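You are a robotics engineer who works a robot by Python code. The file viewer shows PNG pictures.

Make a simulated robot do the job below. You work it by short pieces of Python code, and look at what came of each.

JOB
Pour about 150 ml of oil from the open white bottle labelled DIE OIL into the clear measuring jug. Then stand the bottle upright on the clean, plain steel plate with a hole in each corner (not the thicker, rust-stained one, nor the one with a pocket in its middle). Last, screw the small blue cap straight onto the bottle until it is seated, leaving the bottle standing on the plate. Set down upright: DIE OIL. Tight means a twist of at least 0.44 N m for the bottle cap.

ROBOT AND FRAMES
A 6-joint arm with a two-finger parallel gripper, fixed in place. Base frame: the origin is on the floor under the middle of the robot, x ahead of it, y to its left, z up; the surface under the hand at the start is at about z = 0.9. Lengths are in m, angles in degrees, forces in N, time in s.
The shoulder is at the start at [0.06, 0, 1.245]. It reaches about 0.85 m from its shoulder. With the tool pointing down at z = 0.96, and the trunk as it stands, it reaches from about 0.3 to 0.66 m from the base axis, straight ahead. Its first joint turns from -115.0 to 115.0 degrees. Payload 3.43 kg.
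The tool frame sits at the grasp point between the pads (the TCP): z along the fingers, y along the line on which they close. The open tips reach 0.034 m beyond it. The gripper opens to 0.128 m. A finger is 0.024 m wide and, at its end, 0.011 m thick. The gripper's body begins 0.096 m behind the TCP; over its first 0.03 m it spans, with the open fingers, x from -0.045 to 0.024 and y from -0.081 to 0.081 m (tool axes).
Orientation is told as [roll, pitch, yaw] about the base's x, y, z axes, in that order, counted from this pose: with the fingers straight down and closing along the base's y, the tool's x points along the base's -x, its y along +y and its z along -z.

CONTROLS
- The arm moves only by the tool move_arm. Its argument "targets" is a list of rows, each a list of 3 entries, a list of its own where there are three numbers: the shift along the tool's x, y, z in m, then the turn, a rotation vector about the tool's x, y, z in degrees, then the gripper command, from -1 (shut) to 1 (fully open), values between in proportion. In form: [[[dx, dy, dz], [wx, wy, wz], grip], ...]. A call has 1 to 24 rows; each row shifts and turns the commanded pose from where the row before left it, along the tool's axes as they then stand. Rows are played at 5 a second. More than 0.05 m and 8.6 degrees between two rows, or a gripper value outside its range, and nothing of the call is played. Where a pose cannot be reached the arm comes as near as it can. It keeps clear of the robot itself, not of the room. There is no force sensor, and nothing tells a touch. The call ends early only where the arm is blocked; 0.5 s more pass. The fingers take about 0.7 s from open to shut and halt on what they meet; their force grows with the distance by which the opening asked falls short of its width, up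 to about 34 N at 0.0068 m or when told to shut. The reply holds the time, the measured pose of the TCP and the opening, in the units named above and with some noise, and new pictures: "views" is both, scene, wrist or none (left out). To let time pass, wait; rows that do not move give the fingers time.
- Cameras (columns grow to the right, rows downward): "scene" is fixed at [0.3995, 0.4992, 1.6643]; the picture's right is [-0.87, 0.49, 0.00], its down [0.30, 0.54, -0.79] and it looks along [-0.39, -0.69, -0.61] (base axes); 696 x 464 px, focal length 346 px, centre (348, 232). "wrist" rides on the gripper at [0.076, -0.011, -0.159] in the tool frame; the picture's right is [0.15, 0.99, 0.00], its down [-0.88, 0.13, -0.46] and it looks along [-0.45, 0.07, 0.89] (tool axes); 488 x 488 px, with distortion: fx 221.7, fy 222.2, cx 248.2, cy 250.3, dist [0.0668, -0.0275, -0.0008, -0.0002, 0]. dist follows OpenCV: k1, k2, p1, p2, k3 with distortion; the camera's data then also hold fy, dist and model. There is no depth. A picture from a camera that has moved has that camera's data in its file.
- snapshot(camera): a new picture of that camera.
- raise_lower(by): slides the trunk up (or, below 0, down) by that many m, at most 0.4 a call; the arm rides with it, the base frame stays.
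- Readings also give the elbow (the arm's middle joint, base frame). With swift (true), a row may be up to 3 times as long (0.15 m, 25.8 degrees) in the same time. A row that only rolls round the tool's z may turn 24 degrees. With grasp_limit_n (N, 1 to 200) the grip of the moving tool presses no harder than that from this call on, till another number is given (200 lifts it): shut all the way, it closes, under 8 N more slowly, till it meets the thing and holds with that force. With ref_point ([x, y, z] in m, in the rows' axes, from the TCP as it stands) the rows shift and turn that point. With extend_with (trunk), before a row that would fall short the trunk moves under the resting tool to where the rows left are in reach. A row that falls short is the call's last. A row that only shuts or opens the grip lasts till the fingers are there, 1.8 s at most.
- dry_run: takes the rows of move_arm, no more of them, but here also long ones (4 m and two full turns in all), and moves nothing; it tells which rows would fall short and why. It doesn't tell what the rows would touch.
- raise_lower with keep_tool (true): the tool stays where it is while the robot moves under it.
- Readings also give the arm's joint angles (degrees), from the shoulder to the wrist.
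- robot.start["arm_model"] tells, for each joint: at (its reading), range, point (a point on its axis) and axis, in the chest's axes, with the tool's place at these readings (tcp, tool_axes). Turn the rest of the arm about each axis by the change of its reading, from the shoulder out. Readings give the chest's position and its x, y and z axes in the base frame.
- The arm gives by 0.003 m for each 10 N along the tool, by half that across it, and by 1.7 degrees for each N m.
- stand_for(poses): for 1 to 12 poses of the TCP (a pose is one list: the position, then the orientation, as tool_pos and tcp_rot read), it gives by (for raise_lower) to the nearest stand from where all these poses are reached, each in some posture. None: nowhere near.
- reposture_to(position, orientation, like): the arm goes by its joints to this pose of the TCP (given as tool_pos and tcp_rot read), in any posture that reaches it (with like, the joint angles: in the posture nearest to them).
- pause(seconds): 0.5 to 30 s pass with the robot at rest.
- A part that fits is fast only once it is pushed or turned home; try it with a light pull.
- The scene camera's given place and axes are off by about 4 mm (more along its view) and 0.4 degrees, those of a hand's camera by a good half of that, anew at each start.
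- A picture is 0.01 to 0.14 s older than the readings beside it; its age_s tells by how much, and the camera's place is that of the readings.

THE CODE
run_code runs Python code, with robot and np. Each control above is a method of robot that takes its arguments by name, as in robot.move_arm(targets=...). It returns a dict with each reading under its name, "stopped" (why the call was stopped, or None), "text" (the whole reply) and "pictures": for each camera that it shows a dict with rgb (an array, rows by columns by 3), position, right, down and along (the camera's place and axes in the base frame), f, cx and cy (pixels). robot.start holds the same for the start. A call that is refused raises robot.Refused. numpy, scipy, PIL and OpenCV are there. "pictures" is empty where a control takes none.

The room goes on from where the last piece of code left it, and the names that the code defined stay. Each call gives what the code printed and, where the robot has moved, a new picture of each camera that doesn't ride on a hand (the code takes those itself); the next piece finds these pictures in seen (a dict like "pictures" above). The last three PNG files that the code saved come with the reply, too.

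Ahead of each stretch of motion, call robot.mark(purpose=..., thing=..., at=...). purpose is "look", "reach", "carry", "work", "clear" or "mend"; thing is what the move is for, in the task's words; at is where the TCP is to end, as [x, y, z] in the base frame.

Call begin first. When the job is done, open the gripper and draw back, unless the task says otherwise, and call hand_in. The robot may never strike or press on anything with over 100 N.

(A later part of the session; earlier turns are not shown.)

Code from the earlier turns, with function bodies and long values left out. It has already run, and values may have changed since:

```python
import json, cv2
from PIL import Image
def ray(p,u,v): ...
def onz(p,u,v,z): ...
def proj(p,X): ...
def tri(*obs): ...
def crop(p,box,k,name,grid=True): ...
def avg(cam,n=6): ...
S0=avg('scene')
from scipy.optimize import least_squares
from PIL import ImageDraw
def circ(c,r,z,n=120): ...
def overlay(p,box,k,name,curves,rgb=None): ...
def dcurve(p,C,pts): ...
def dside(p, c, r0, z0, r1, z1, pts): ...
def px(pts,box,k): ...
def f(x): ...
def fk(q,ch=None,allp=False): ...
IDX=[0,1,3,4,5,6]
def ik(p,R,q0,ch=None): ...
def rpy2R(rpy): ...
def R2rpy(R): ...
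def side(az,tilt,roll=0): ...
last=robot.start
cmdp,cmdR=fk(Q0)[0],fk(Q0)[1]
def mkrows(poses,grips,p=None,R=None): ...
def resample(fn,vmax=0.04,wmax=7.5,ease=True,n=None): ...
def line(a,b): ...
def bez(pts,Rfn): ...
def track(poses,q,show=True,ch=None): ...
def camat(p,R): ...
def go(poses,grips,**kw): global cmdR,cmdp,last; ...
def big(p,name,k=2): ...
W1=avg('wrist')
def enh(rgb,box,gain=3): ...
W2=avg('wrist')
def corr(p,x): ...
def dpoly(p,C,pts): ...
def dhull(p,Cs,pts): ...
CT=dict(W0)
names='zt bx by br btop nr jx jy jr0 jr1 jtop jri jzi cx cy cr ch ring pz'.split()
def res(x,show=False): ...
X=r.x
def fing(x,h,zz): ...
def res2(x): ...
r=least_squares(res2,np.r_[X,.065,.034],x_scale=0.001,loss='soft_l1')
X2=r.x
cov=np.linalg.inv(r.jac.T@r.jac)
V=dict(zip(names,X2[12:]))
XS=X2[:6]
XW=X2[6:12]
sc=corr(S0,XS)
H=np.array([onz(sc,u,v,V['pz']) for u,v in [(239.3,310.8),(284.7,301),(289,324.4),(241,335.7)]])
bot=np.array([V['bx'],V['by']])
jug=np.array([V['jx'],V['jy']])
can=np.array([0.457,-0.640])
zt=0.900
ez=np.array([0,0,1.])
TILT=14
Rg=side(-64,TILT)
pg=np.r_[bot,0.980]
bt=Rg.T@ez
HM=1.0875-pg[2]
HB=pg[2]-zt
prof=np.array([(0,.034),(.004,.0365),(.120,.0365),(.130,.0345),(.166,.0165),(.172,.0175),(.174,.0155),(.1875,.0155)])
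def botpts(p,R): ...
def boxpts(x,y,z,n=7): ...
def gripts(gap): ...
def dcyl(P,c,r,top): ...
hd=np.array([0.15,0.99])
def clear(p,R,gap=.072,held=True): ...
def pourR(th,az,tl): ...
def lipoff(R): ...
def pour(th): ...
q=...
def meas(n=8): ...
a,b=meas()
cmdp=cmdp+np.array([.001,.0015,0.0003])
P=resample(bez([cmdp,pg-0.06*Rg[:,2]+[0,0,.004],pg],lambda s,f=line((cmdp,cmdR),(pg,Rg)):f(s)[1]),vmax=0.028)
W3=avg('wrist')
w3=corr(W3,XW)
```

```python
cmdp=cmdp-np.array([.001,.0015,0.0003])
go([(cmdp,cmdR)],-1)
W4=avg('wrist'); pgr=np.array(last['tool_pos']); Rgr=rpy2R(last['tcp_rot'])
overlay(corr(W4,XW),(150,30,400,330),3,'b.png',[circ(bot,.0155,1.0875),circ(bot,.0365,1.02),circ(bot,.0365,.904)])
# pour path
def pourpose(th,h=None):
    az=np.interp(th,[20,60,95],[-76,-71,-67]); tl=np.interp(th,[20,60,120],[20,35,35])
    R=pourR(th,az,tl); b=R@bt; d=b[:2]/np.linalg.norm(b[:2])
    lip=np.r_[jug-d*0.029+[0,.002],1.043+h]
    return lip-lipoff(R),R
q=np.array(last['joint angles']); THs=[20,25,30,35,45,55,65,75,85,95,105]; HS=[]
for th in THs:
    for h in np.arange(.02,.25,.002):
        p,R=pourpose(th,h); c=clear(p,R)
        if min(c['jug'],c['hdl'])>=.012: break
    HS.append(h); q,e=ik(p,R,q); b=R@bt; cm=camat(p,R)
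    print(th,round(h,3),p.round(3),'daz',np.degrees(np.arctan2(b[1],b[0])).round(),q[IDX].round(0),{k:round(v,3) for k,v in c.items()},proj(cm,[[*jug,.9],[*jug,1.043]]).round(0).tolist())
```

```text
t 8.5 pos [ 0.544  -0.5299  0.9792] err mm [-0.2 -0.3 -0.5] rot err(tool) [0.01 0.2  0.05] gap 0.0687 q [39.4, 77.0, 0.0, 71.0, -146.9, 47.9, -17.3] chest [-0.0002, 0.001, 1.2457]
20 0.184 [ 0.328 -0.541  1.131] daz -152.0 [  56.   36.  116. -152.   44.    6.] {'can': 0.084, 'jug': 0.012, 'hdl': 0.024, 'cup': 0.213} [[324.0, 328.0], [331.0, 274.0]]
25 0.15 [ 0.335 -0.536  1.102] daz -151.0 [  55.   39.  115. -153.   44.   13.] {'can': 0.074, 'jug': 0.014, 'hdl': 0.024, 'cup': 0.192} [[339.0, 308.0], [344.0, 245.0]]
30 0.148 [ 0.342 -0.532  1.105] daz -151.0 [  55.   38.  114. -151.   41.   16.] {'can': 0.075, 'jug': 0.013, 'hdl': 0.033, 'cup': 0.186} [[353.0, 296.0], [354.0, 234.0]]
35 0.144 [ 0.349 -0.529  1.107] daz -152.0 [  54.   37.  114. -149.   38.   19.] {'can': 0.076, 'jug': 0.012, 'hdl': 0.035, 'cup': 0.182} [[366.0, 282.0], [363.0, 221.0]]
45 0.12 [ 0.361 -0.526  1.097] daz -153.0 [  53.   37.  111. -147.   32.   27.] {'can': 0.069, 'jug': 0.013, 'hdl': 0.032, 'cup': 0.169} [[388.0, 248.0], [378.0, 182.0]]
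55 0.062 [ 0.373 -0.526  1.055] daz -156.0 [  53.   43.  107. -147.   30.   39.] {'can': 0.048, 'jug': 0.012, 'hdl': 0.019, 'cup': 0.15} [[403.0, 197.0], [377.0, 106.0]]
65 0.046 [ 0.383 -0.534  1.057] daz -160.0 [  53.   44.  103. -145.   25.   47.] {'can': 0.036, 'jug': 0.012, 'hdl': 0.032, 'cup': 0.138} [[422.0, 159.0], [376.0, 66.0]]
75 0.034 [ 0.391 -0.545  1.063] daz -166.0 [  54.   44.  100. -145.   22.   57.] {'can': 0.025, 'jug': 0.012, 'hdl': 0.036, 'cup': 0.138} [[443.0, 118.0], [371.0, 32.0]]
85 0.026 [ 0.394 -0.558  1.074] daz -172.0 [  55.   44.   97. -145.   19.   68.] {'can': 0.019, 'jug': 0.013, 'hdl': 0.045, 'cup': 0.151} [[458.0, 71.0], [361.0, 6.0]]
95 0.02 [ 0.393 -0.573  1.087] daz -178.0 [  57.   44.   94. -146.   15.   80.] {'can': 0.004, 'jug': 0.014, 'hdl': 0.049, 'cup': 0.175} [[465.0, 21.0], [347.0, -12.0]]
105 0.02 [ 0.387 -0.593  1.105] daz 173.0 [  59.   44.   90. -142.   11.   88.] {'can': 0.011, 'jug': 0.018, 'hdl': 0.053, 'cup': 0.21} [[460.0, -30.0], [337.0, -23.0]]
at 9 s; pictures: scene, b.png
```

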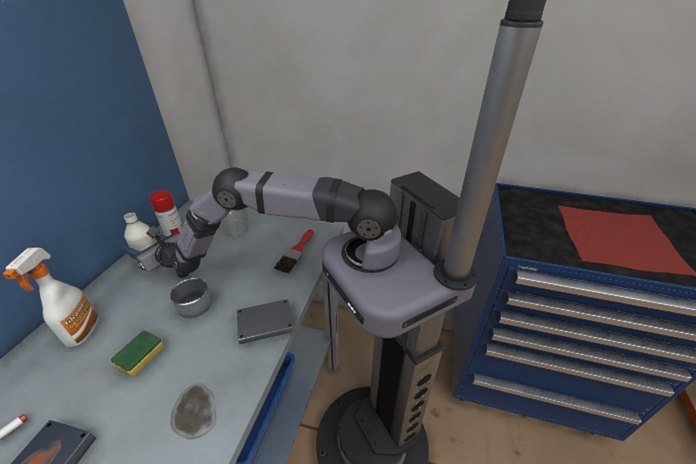

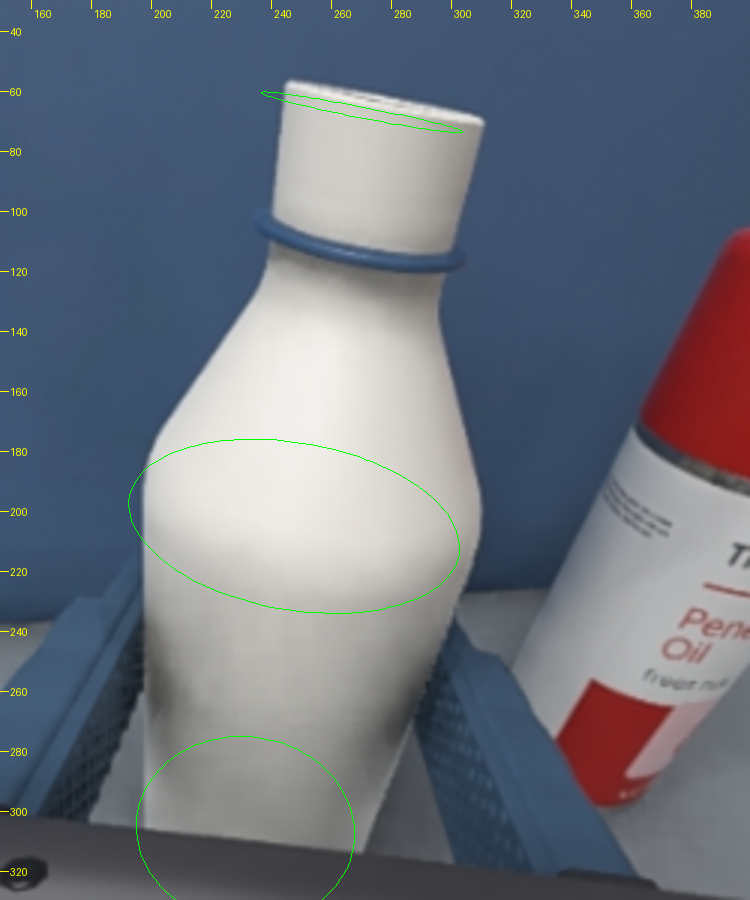

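```python
g=np.mgrid[-.036:.036:.001,-.036:.036:.001,0.002:.1875:.001].reshape(3,-1).T+.0005
g=g[np.hypot(g[:,0],g[:,1])<np.interp(g[:,2],prof[:,0],np.minimum(prof[:,1],.036)-.0015)]
def Vb(th):
    t=np.radians(th); return ((g[:,2]-.1875)*np.cos(t)-(g[:,0]-.0135)*np.sin(t)<0).sum()*1e-3
print([(t,round(Vb(t))) for t in (0,30,40,50,55,60,65,70,75,80,85,90,95,100)])
def pour(th):
    az=np.interp(th,[20,60,75,95],[-74,-71,-68,-63]); tl=np.interp(th,[20,60,120],[20,35,35])
    R=pourR(th,az,tl); b=R@bt; d=b[:2]/np.linalg.norm(b[:2])
    off=np.interp(th,[25,35,45,55,65],[.085,.058,.042,.031,.029]); h=np.interp(th,[25,35,45,55,65,75,85,95,110],[.08,.074,.067,.060,.047,.037,.031,.029,.029])
    lip=np.r_[jug-d*off+[0,.003],1.043+h]
    return lip-lipoff(R),R
q=np.array(last['joint angles'])
for th in THs[1:]:
    p,R=pour(th); q,e=ik(p,R,q); print(th,p.round(3),q[IDX].round(0),{k:round(v,3) for k,v in clear(p,R).items()})
pa,Ra=pour(30); sl=line((cmdp,cmdR),(pa,Ra))
carry=bez([cmdp,cmdp+[0,0,.06],cmdp+[-.06,.05,.075],pa+[.04,.02,.003],pa],lambda s:sl(max(0,(s-.2)/.8)**1.3)[1])
def chain(fs,ws):
    c=np.r_[0,np.cumsum(ws)]/np.sum(ws)
    def fn(s):
        i=min(np.searchsorted(c,s,side='right')-1,len(fs)-1); return fs[i]((s-c[i])/(c[i+1]-c[i]))
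    return fn
P=resample(chain([carry,lambda s:pour(30+22*s)],[3,1]),vmax=.022,wmax=4.5)
qs=track(P,np.array(last['joint angles']),False)
for (p,R),q in zip(P,qs): print(p.round(3),np.degrees(np.arccos((R@bt)[2])).round(1),q[IDX].round(0),{k:round(v,3) for k,v in clear(p,R).items()})
print(robot.dry_run(targets=mkrows(P,-1))['text'])
```

```text
[(0, 557), (30, 552), (40, 550), (50, 544), (55, 537), (60, 524), (65, 504), (70, 472), (75, 418), (80, 329), (85, 231), (90, 139), (95, 53), (100, 12)]
25 [ 0.382 -0.504  1.032] [  48.   52.  111. -149.   52.   15.] {'can': 0.074, 'jug': 0.027, 'hdl': 0.02, 'cup': 0.113}
30 [ 0.377 -0.508  1.034] [  49.   50.  111. -150.   49.   20.] {'can': 0.069, 'jug': 0.023, 'hdl': 0.016, 'cup': 0.124}
35 [ 0.373 -0.512  1.037] [  50.   48.  111. -151.   46.   24.] {'can': 0.065, 'jug': 0.019, 'hdl': 0.012, 'cup': 0.133}
45 [ 0.372 -0.518  1.044] [  52.   46.  110. -151.   38.   32.] {'can': 0.057, 'jug': 0.015, 'hdl': 0.014, 'cup': 0.138}
55 [ 0.374 -0.524  1.053] [  53.   43.  107. -148.   30.   39.] {'can': 0.049, 'jug': 0.012, 'hdl': 0.021, 'cup': 0.147}
65 [ 0.383 -0.532  1.058] [  53.   43.  104. -146.   25.   47.] {'can': 0.038, 'jug': 0.013, 'hdl': 0.033, 'cup': 0.139}
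75 [ 0.39  -0.541  1.066] [  54.   43.  101. -149.   22.   60.] {'can': 0.03, 'jug': 0.015, 'hdl': 0.038, 'cup': 0.14}
85 [ 0.393 -0.551  1.079] [  56.   43.  100. -154.   18.   75.] {'can': 0.029, 'jug': 0.018, 'hdl': 0.047, 'cup': 0.153}
95 [ 0.392 -0.563  1.096] [  58.   42.   97. -163.   14.   93.] {'can': 0.021, 'jug': 0.023, 'hdl': 0.053, 'cup': 0.177}
105 [ 0.387 -0.583  1.114] [  60.   41.   93. -164.   10.  106.] {'can': 0.023, 'jug': 0.027, 'hdl': 0.056, 'cup': 0.212}
code17:25: RuntimeWarning: invalid value encountered in arccos
  for (p,R),q in zip(P,qs): print(p.round(3),np.degrees(np.arccos((R@bt)[2])).round(1),q[IDX].round(0),{k:round(v,3) for k,v in clear(p,R).items()})
[ 0.544 -0.529  0.986] nan [  39.   76.   72. -147.   47.  -18.] {'can': 0.043, 'jug': 0.138, 'hdl': 0.12, 'cup': 0.034}
[ 0.541 -0.527  1.001] nan [  39.   73.   75. -147.   48.  -17.] {'can': 0.043, 'jug': 0.137, 'hdl': 0.118, 'cup': 0.047}
[ 0.53  -0.52   1.019] 0.1 [  40.   68.   81. -148.   49.  -16.] {'can': 0.042, 'jug': 0.132, 'hdl': 0.112, 'cup': 0.062}
[ 0.514 -0.512  1.031] 2.5 [  40.   64.   88. -148.   50.  -13.] {'can': 0.043, 'jug': 0.126, 'hdl': 0.104, 'cup': 0.073}
[ 0.495 -0.504  1.038] 5.7 [  40.   60.   93. -147.   52.   -9.] {'can': 0.048, 'jug': 0.121, 'hdl': 0.092, 'cup': 0.081}
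[ 0.475 -0.498  1.041] 9.2 [  41.   58.   99. -147.   53.   -4.] {'can': 0.058, 'jug': 0.114, 'hdl': 0.08, 'cup': 0.086}
[ 0.454 -0.495  1.042] 13.0 [  42.   55.  103. -147.   53.    1.] {'can': 0.07, 'jug': 0.098, 'hdl': 0.068, 'cup': 0.091}
[ 0.434 -0.494  1.041] 16.8 [  43.   54.  106. -148.   53.    5.] {'can': 0.073, 'jug': 0.08, 'hdl': 0.057, 'cup': 0.095}
[ 0.416 -0.496  1.039] 20.5 [  44.   52.  108. -148.   53.   10.] {'can': 0.076, 'jug': 0.061, 'hdl': 0.047, 'cup': 0.102}
[ 0.399 -0.499  1.037] 24.2 [  46.   51.  110. -149.   52.   14.] {'can': 0.078, 'jug': 0.045, 'hdl': 0.037, 'cup': 0.109}
[ 0.384 -0.505  1.035] 28.0 [  48.   50.  111. -150.   50.   18.] {'can': 0.072, 'jug': 0.03, 'hdl': 0.023, 'cup': 0.118}
[ 0.376 -0.509  1.035] 31.9 [  49.   49.  111. -150.   48.   22.] {'can': 0.068, 'jug': 0.021, 'hdl': 0.015, 'cup': 0.128}
[ 0.373 -0.513  1.038] 36.0 [  50.   48.  111. -151.   45.   25.] {'can': 0.064, 'jug': 0.019, 'hdl': 0.012, 'cup': 0.134}
[ 0.372 -0.515  1.041] 40.1 [  51.   47.  111. -151.   42.   28.] {'can': 0.061, 'jug': 0.018, 'hdl': 0.013, 'cup': 0.135}
[ 0.372 -0.517  1.044] 44.1 [  52.   46.  110. -151.   39.   32.] {'can': 0.058, 'jug': 0.015, 'hdl': 0.014, 'cup': 0.137}
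[ 0.373 -0.519  1.047] 48.0 [  52.   45.  109. -150.   36.   34.] {'can': 0.054, 'jug': 0.014, 'hdl': 0.016, 'cup': 0.14}
[ 0.373 -0.521  1.049] 50.8 [  52.   44.  108. -149.   34.   36.] {'can': 0.052, 'jug': 0.013, 'hdl': 0.018, 'cup': 0.142}
[ 0.374 -0.522  1.05 ] 52.0 [  52.   44.  108. -149.   33.   37.] {'can': 0.051, 'jug': 0.013, 'hdl': 0.019, 'cup': 0.143}
every row is in reach
at 9 s; pictures: scene
```

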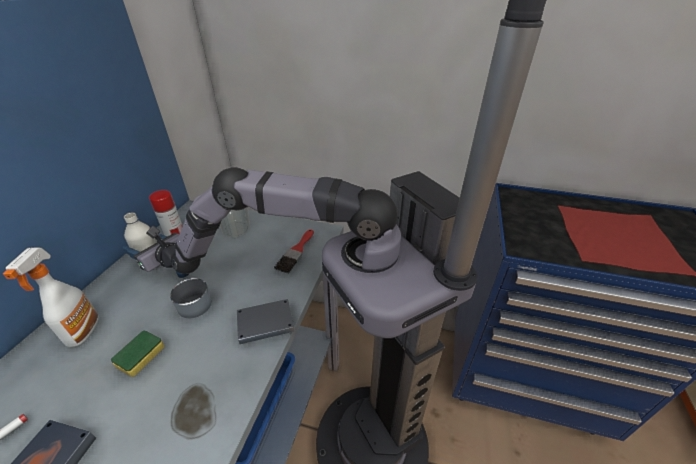

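```python
robot.mark(purpose='carry',thing='DIE OIL bottle to the measuring jug',at=P[-1][0].tolist())
go(P,-1); TH=52
def look(name='a.png',n=4):
    w=corr(avg('wrist',n),XW); s=corr(avg('scene',n),XS); return w,s
w,s=look(); big(w,'a.png'); W5=w
lip=cmdp+lipoff(cmdR)
overlay(w,(230,30,488,300),4,'b.png',[circ(jug,.0593,1.043),circ(jug,.0407,.8977),np.array([lip,[lip[0],lip[1],.9]])])
crop(s,(170,150,290,260),8,'c.png')
```

```text
t 12.4 pos [ 0.3749 -0.523   1.0482] err mm [ 1.2 -1.2 -2.1] rot err(tool) [ 0.05  0.07 -0.25] gap 0.0687 q [52.3, 44.2, 0.0, 107.9, -148.3, 32.6, 36.5] chest [0.0003, 0.0007, 1.2457]
at 12 s; pictures: scene, a.png, b.png, c.png
```

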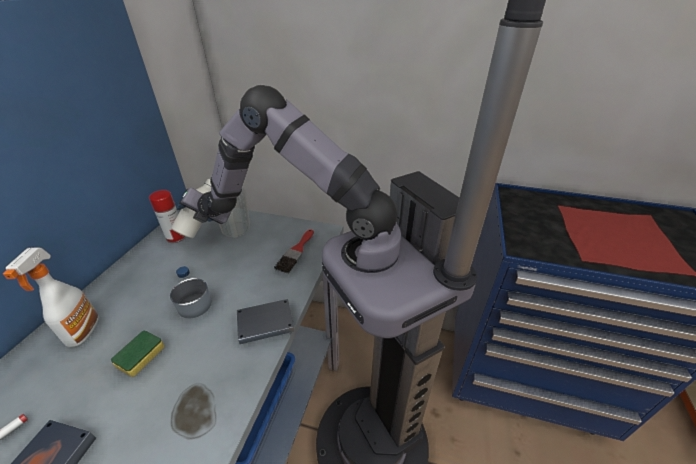

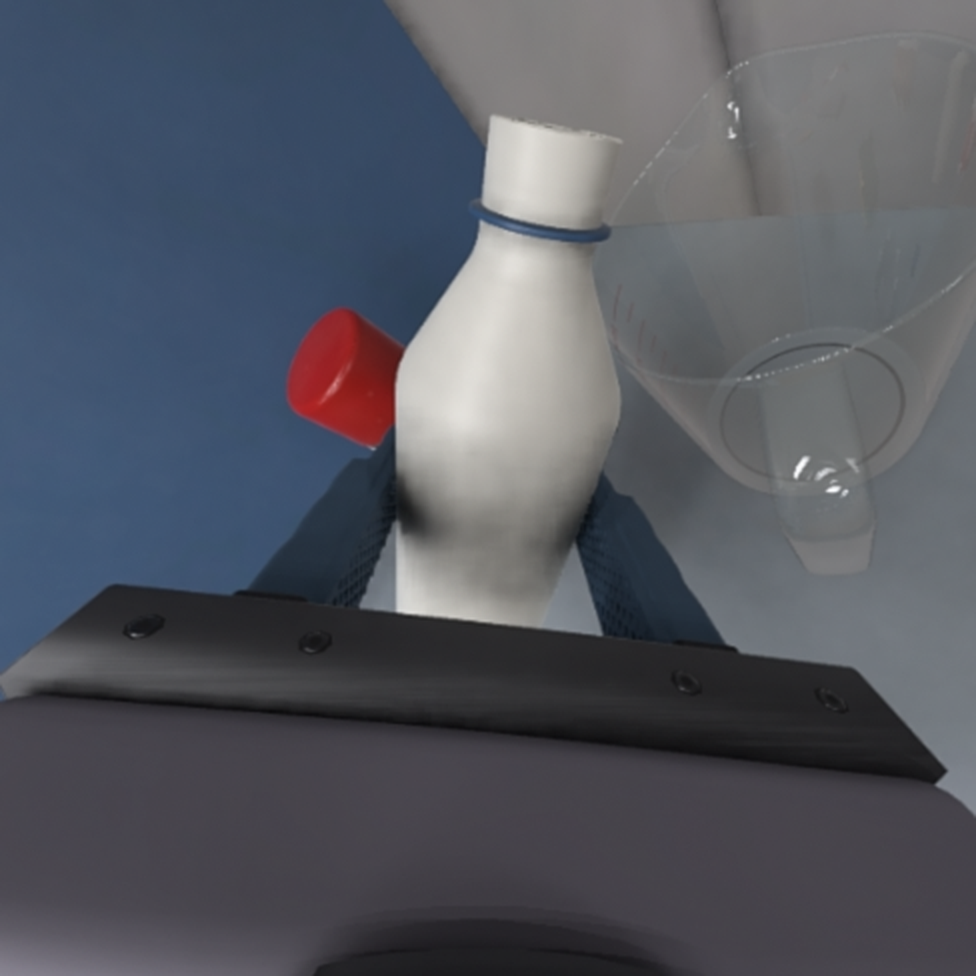

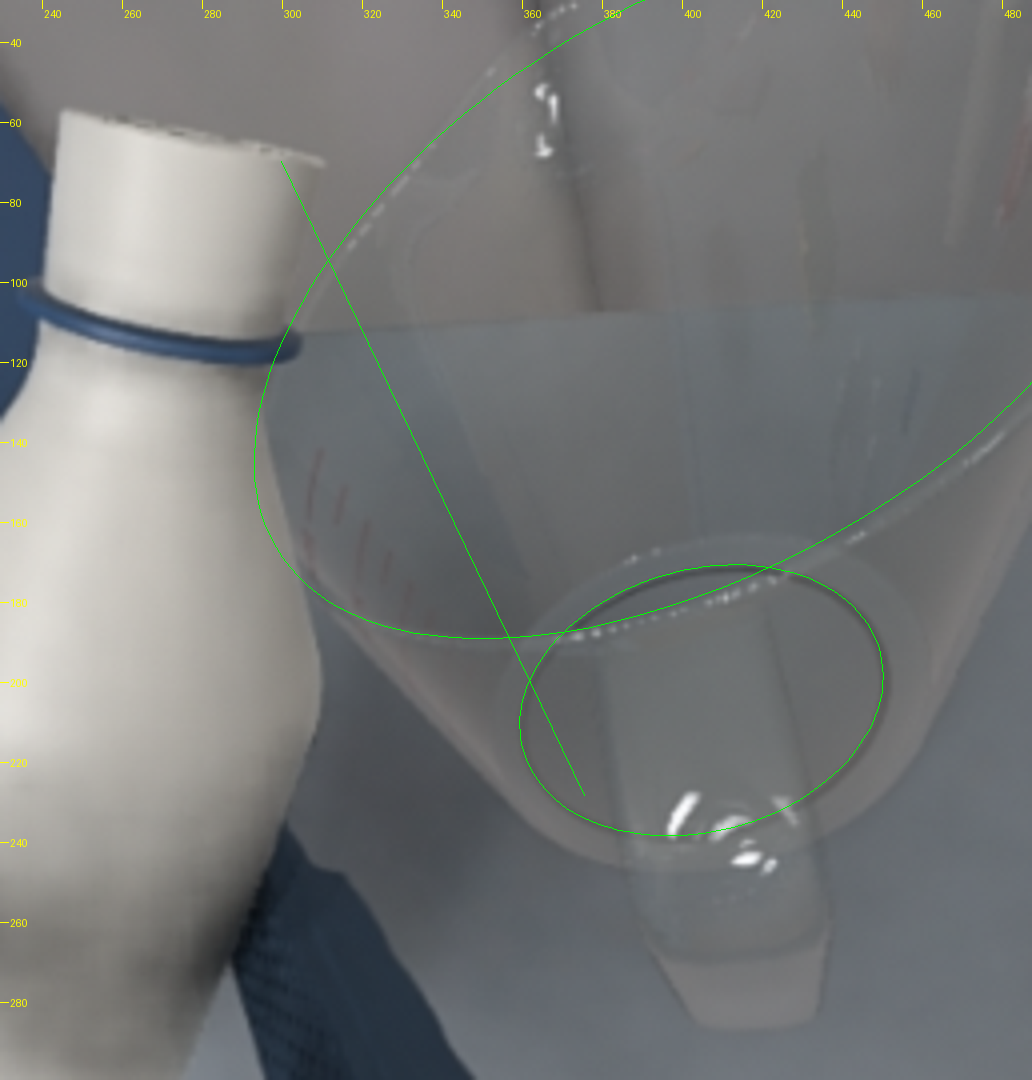

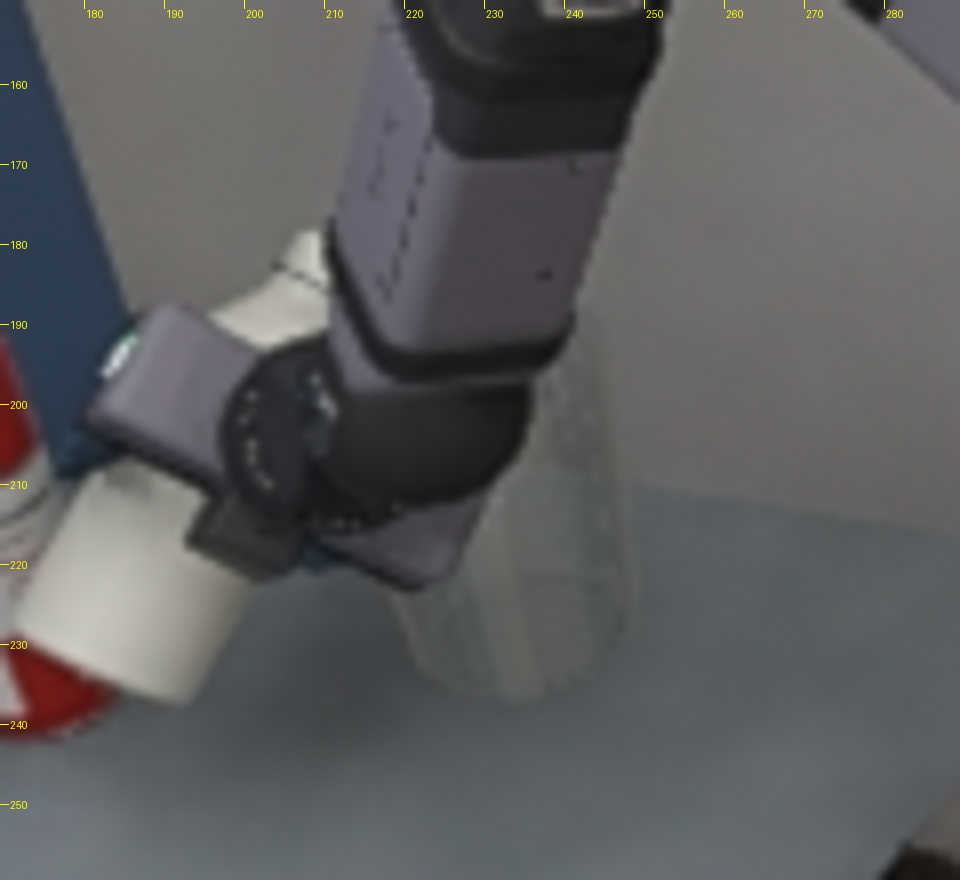

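```python
W5=corr(avg('wrist',12),XW)
def unwrap(p,a0,a1,k=5000,gain=5,dr=0,zr=(0.9,1.05),c=None):
    c=jug if c is None else c
    A=np.radians(np.linspace(a0,a1,int(abs(a1-a0)/57.3*.055*k))); Z=np.linspace(zr[1],zr[0],int((zr[1]-zr[0])*k))
    AA,ZZ=np.meshgrid(A,Z); RR=.0500+(ZZ-.9)/.143*(.0593-.0500)+dr
    Pn=np.stack([c[0]+RR*np.cos(AA),c[1]+RR*np.sin(AA),ZZ],-1).reshape(-1,3)
    uv=proj(p,Pn).reshape(*AA.shape,2).astype(np.float32)
    im=cv2.remap(p['rgb'].astype(np.float32),uv[...,0],uv[...,1],cv2.INTER_CUBIC)
    m=np.median(im.reshape(-1,3),0); im=Image.fromarray(np.clip((im-m)*gain+128,0,255).astype(np.uint8)); d=ImageDraw.Draw(im)
    for z in np.arange(zr[0],zr[1],.01): y=(zr[1]-z)*k; d.line([0,y,10,y],fill=(255,255,0)); d.text((12,y-5),'%.0f'%((z-.9)*1000),fill=(255,255,0))
    return im
ims=[unwrap(W5,-50,40),unwrap(W5,-220,-130),unwrap(corr(W2,XW),-60,30,gain=3)]
o=Image.new('RGB',(sum(i.width for i in ims),ims[0].height)); x=0
for i in ims: o.paste(i,(x,0)); x+=i.width
o.save('a.png')
bx=(290,120,380,230); crop(enh(W5['rgb'],bx,6),bx,9,'b.png')
```

```text
at 12 s; pictures: a.png, b.png
```

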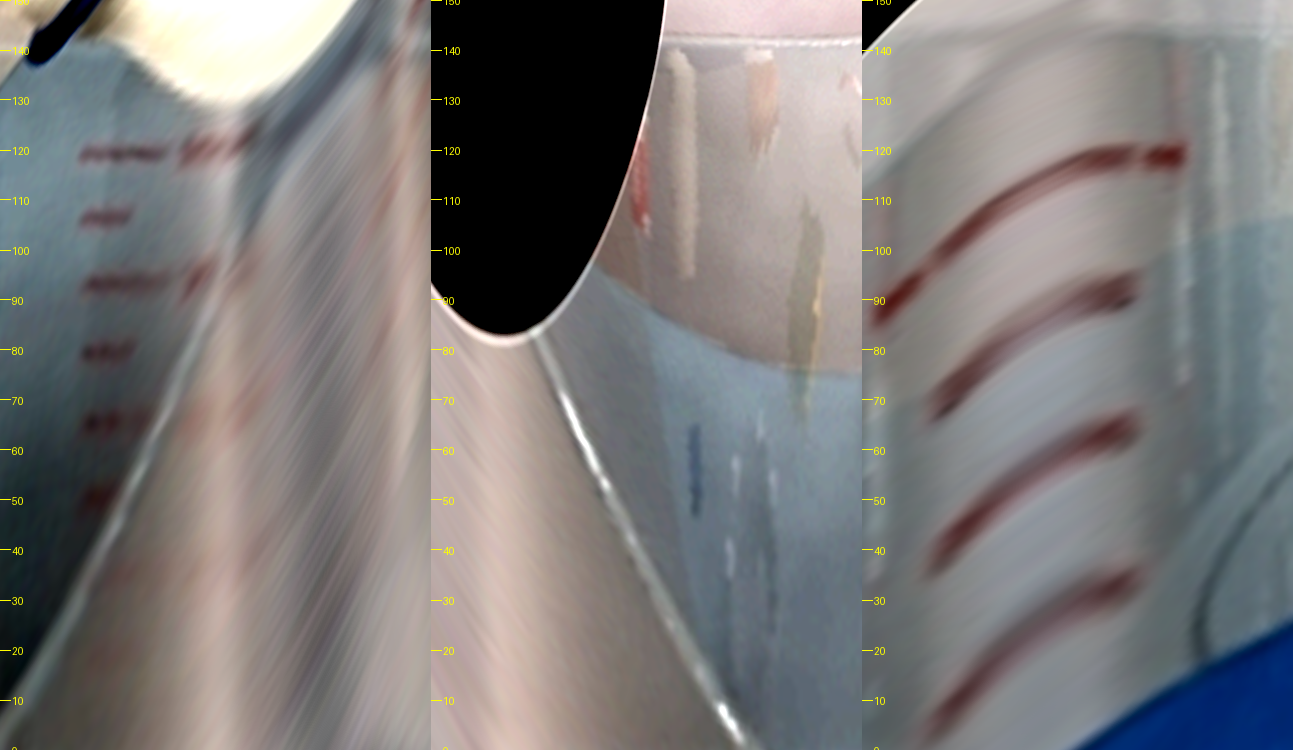

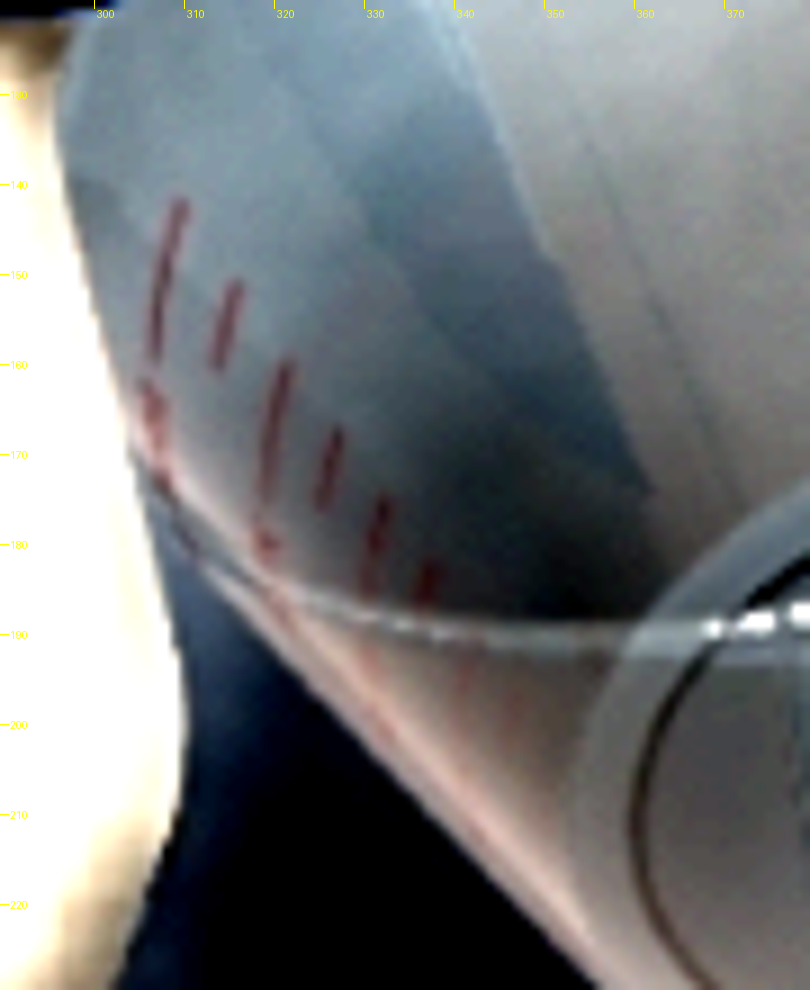

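```python
robot.mark(purpose='work',thing='pour oil from the DIE OIL bottle into the measuring jug',at=pour(85)[0].tolist())
def tilt_to(ths):
    global TH
    go([pour(t) for t in ths],-1); TH=ths[-1]
tilt_to([54,57,60,63,65.5,68,70,71.5,73,74])
w=corr(robot.snapshot(camera='wrist')['pictures']['wrist'],XW); big(w,'a.png')
```

```text
t 14.7 pos [ 0.3896 -0.5413  1.0657] err mm [ 0.  -1.   0.4] rot err(tool) [ 0.04 -0.23 -0.15] gap 0.0687 q [54.2, 43.3, 0.0, 101.7, -148.9, 22.1, 58.9] chest [0.0001, 0.0007, 1.2457]
at 15 s; pictures: scene, a.png
```

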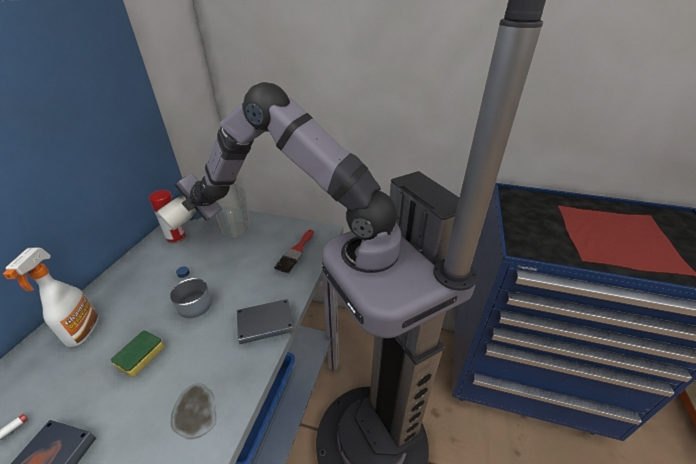

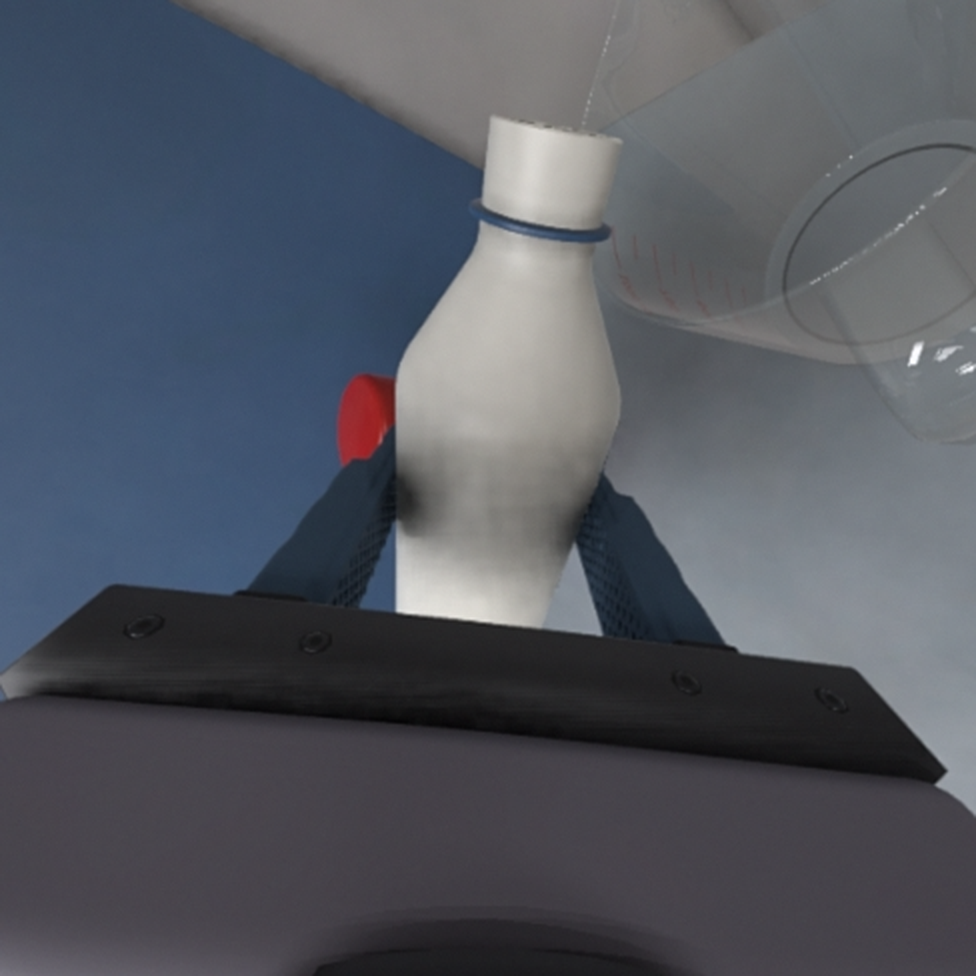

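```python
tilt_to([75.2,76.5,77.8,79])
w=corr(robot.snapshot(camera='wrist')['pictures']['wrist'],XW); big(w,'a.png')
```

```text
t 16.7 pos [ 0.3922 -0.5454  1.0715] err mm [ 0.4 -0.3  0.2] rot err(tool) [ 0.07 -0.24 -0.08] gap 0.0687 q [54.9, 43.1, 0.0, 100.6, -151.4, 20.5, 66.1] chest [-0.0, 0.0006, 1.2457]
at 17 s; pictures: scene, a.png
```

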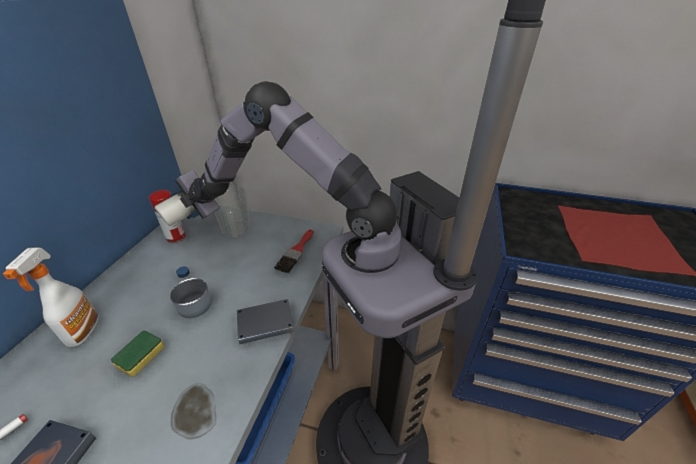

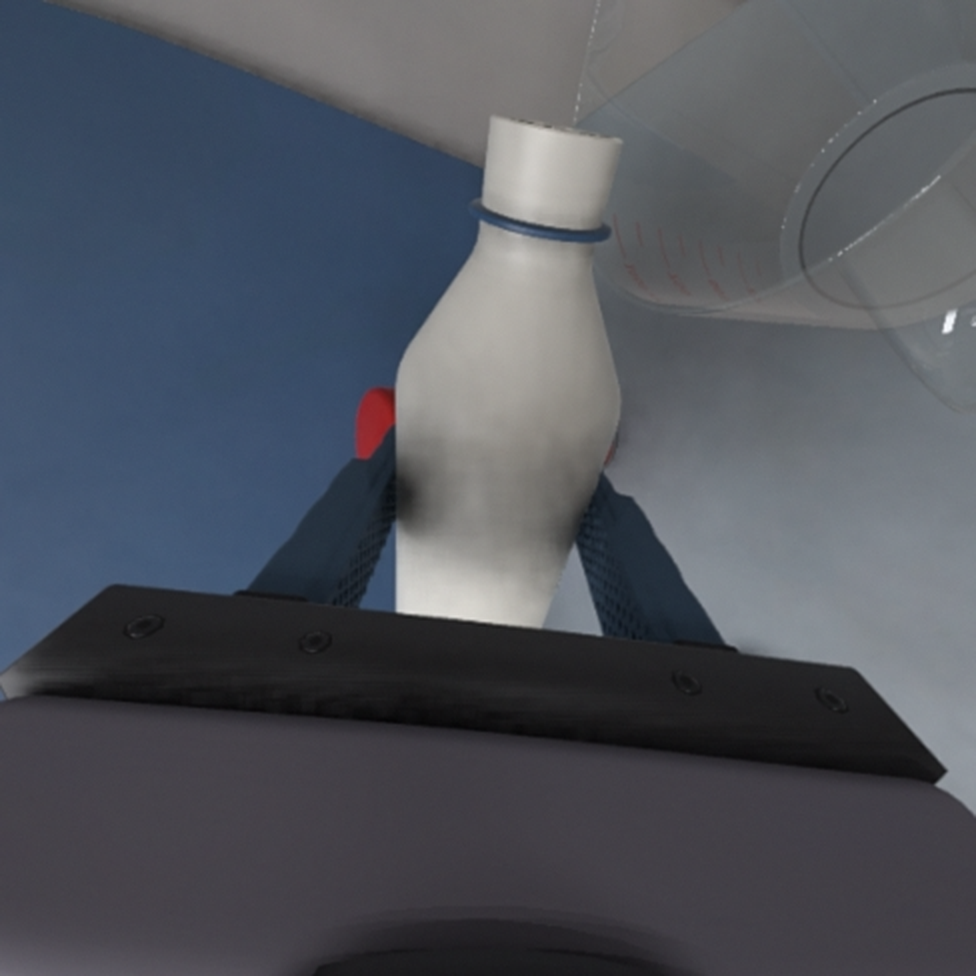

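```python
tilt_to([80,81,82,83])
w=corr(robot.snapshot(camera='wrist')['pictures']['wrist'],XW); big(w,'a.png')
```

```text
t 18.4 pos [ 0.3938 -0.5495  1.0766] err mm [ 0.9 -0.4  0.1] rot err(tool) [ 0.1  -0.02 -0.14] gap 0.0687 q [55.3, 42.9, 0.0, 99.6, -152.6, 19.3, 71.3] chest [0.0002, 0.0006, 1.2457]
at 19 s; pictures: scene, a.png
```

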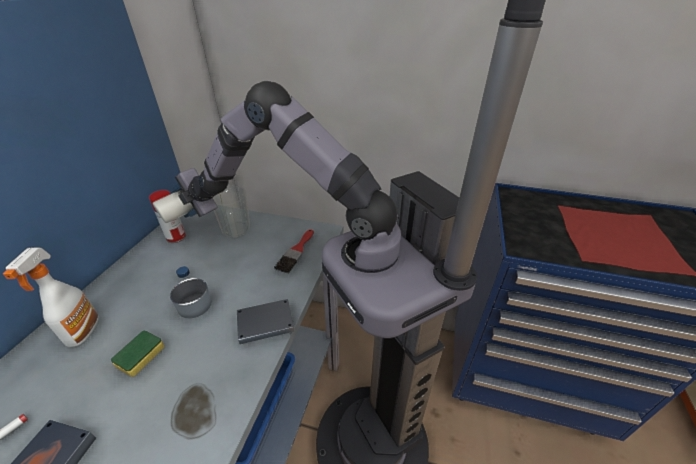

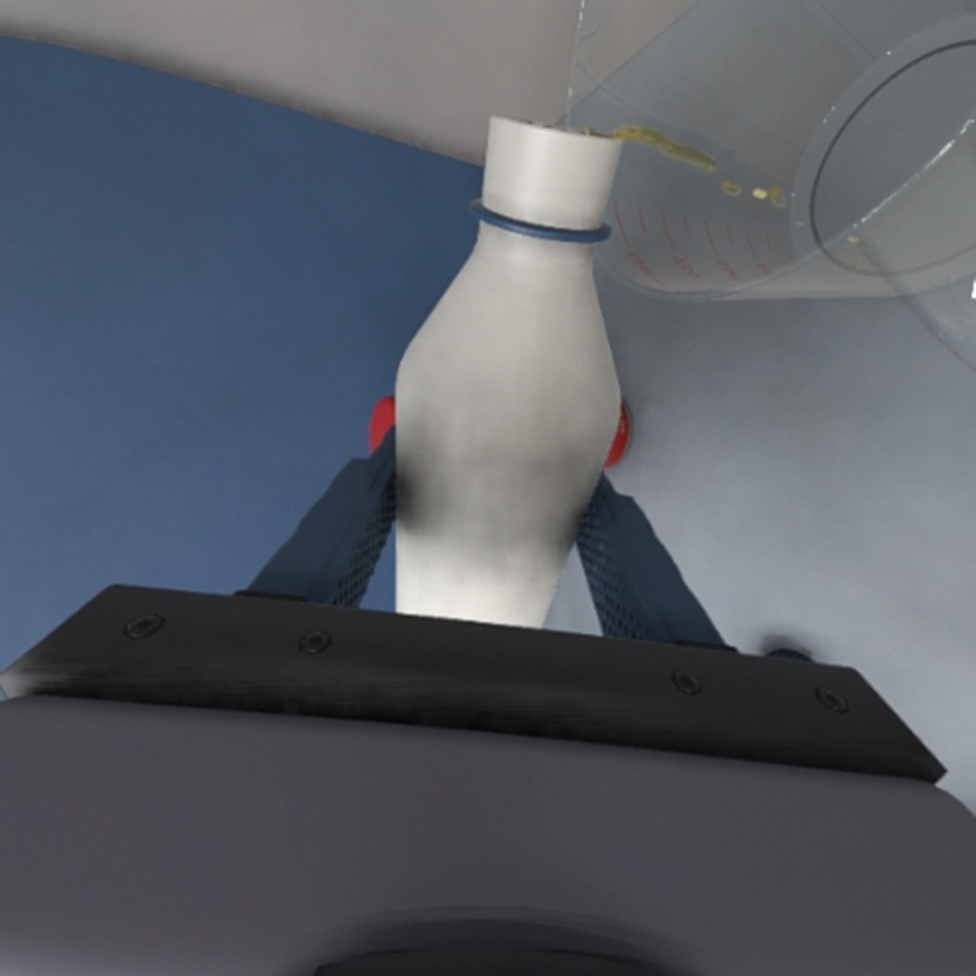

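```python
w0=corr(robot.snapshot(camera='wrist')['pictures']['wrist'],XW); big(w0,'b.png')
tilt_to([83.5,84,84.5,85,85.5,86,86.5,87])
w=corr(robot.snapshot(camera='wrist')['pictures']['wrist'],XW); big(w,'a.png')
```

```text
t 23.1 pos [ 0.3949 -0.5519  1.0811] err mm [ 1.5  1.5 -1.4] rot err(tool) [-0.05 -0.13  0.02] gap 0.0687 q [56.0, 42.3, 0.0, 99.1, -155.0, 17.6, 77.4] chest [0.0001, 0.0008, 1.2457]
at 23 s; pictures: scene, b.png, a.png
```

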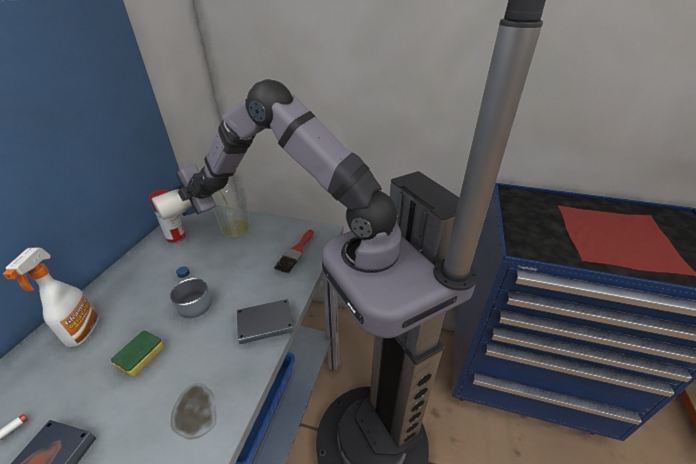

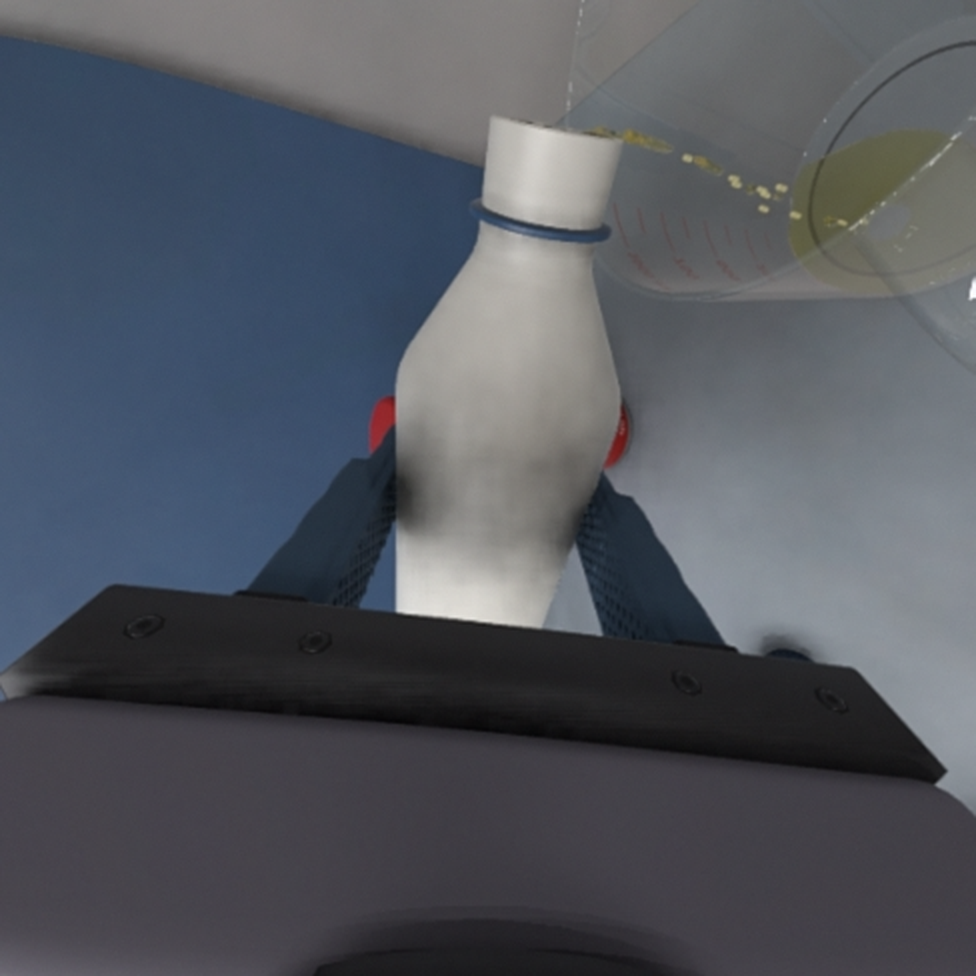

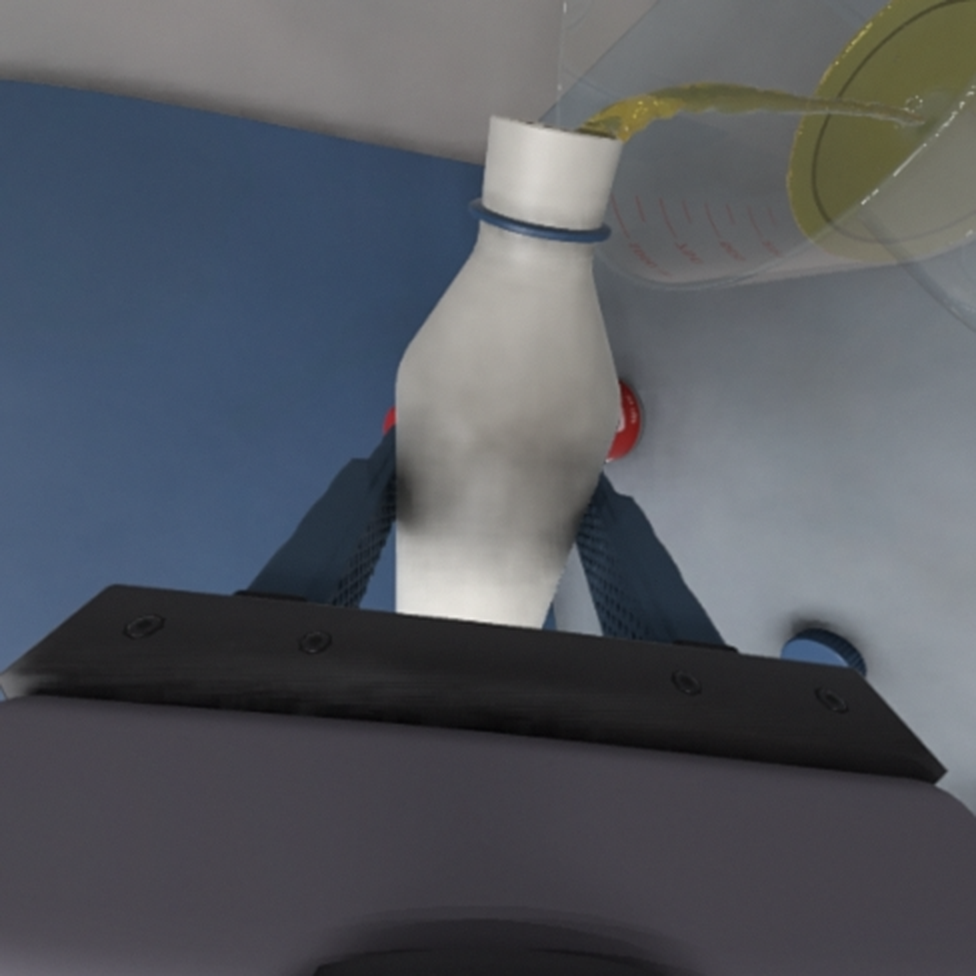

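```python
r1=robot.snapshot(camera='wrist'); wA=w; w=corr(r1['pictures']['wrist'],XW); print(r1['taken'])
def rin(z): return .0500+(z-.9)/.143*(.0593-.0500)-.0016
def lev(w,name,bx=(340,0,488,150),k=7):
    overlay(w,bx,k,name,[circ(jug,rin(z),z) for z in (.903,.9193,.935)]+[circ(jug,.0407,.8977)],enh(w['rgb'],bx,2.5))
lev(w,'a.png'); lev(wA,'b.png')
```

```text
at 25 s; pictures: a.png, b.png
```

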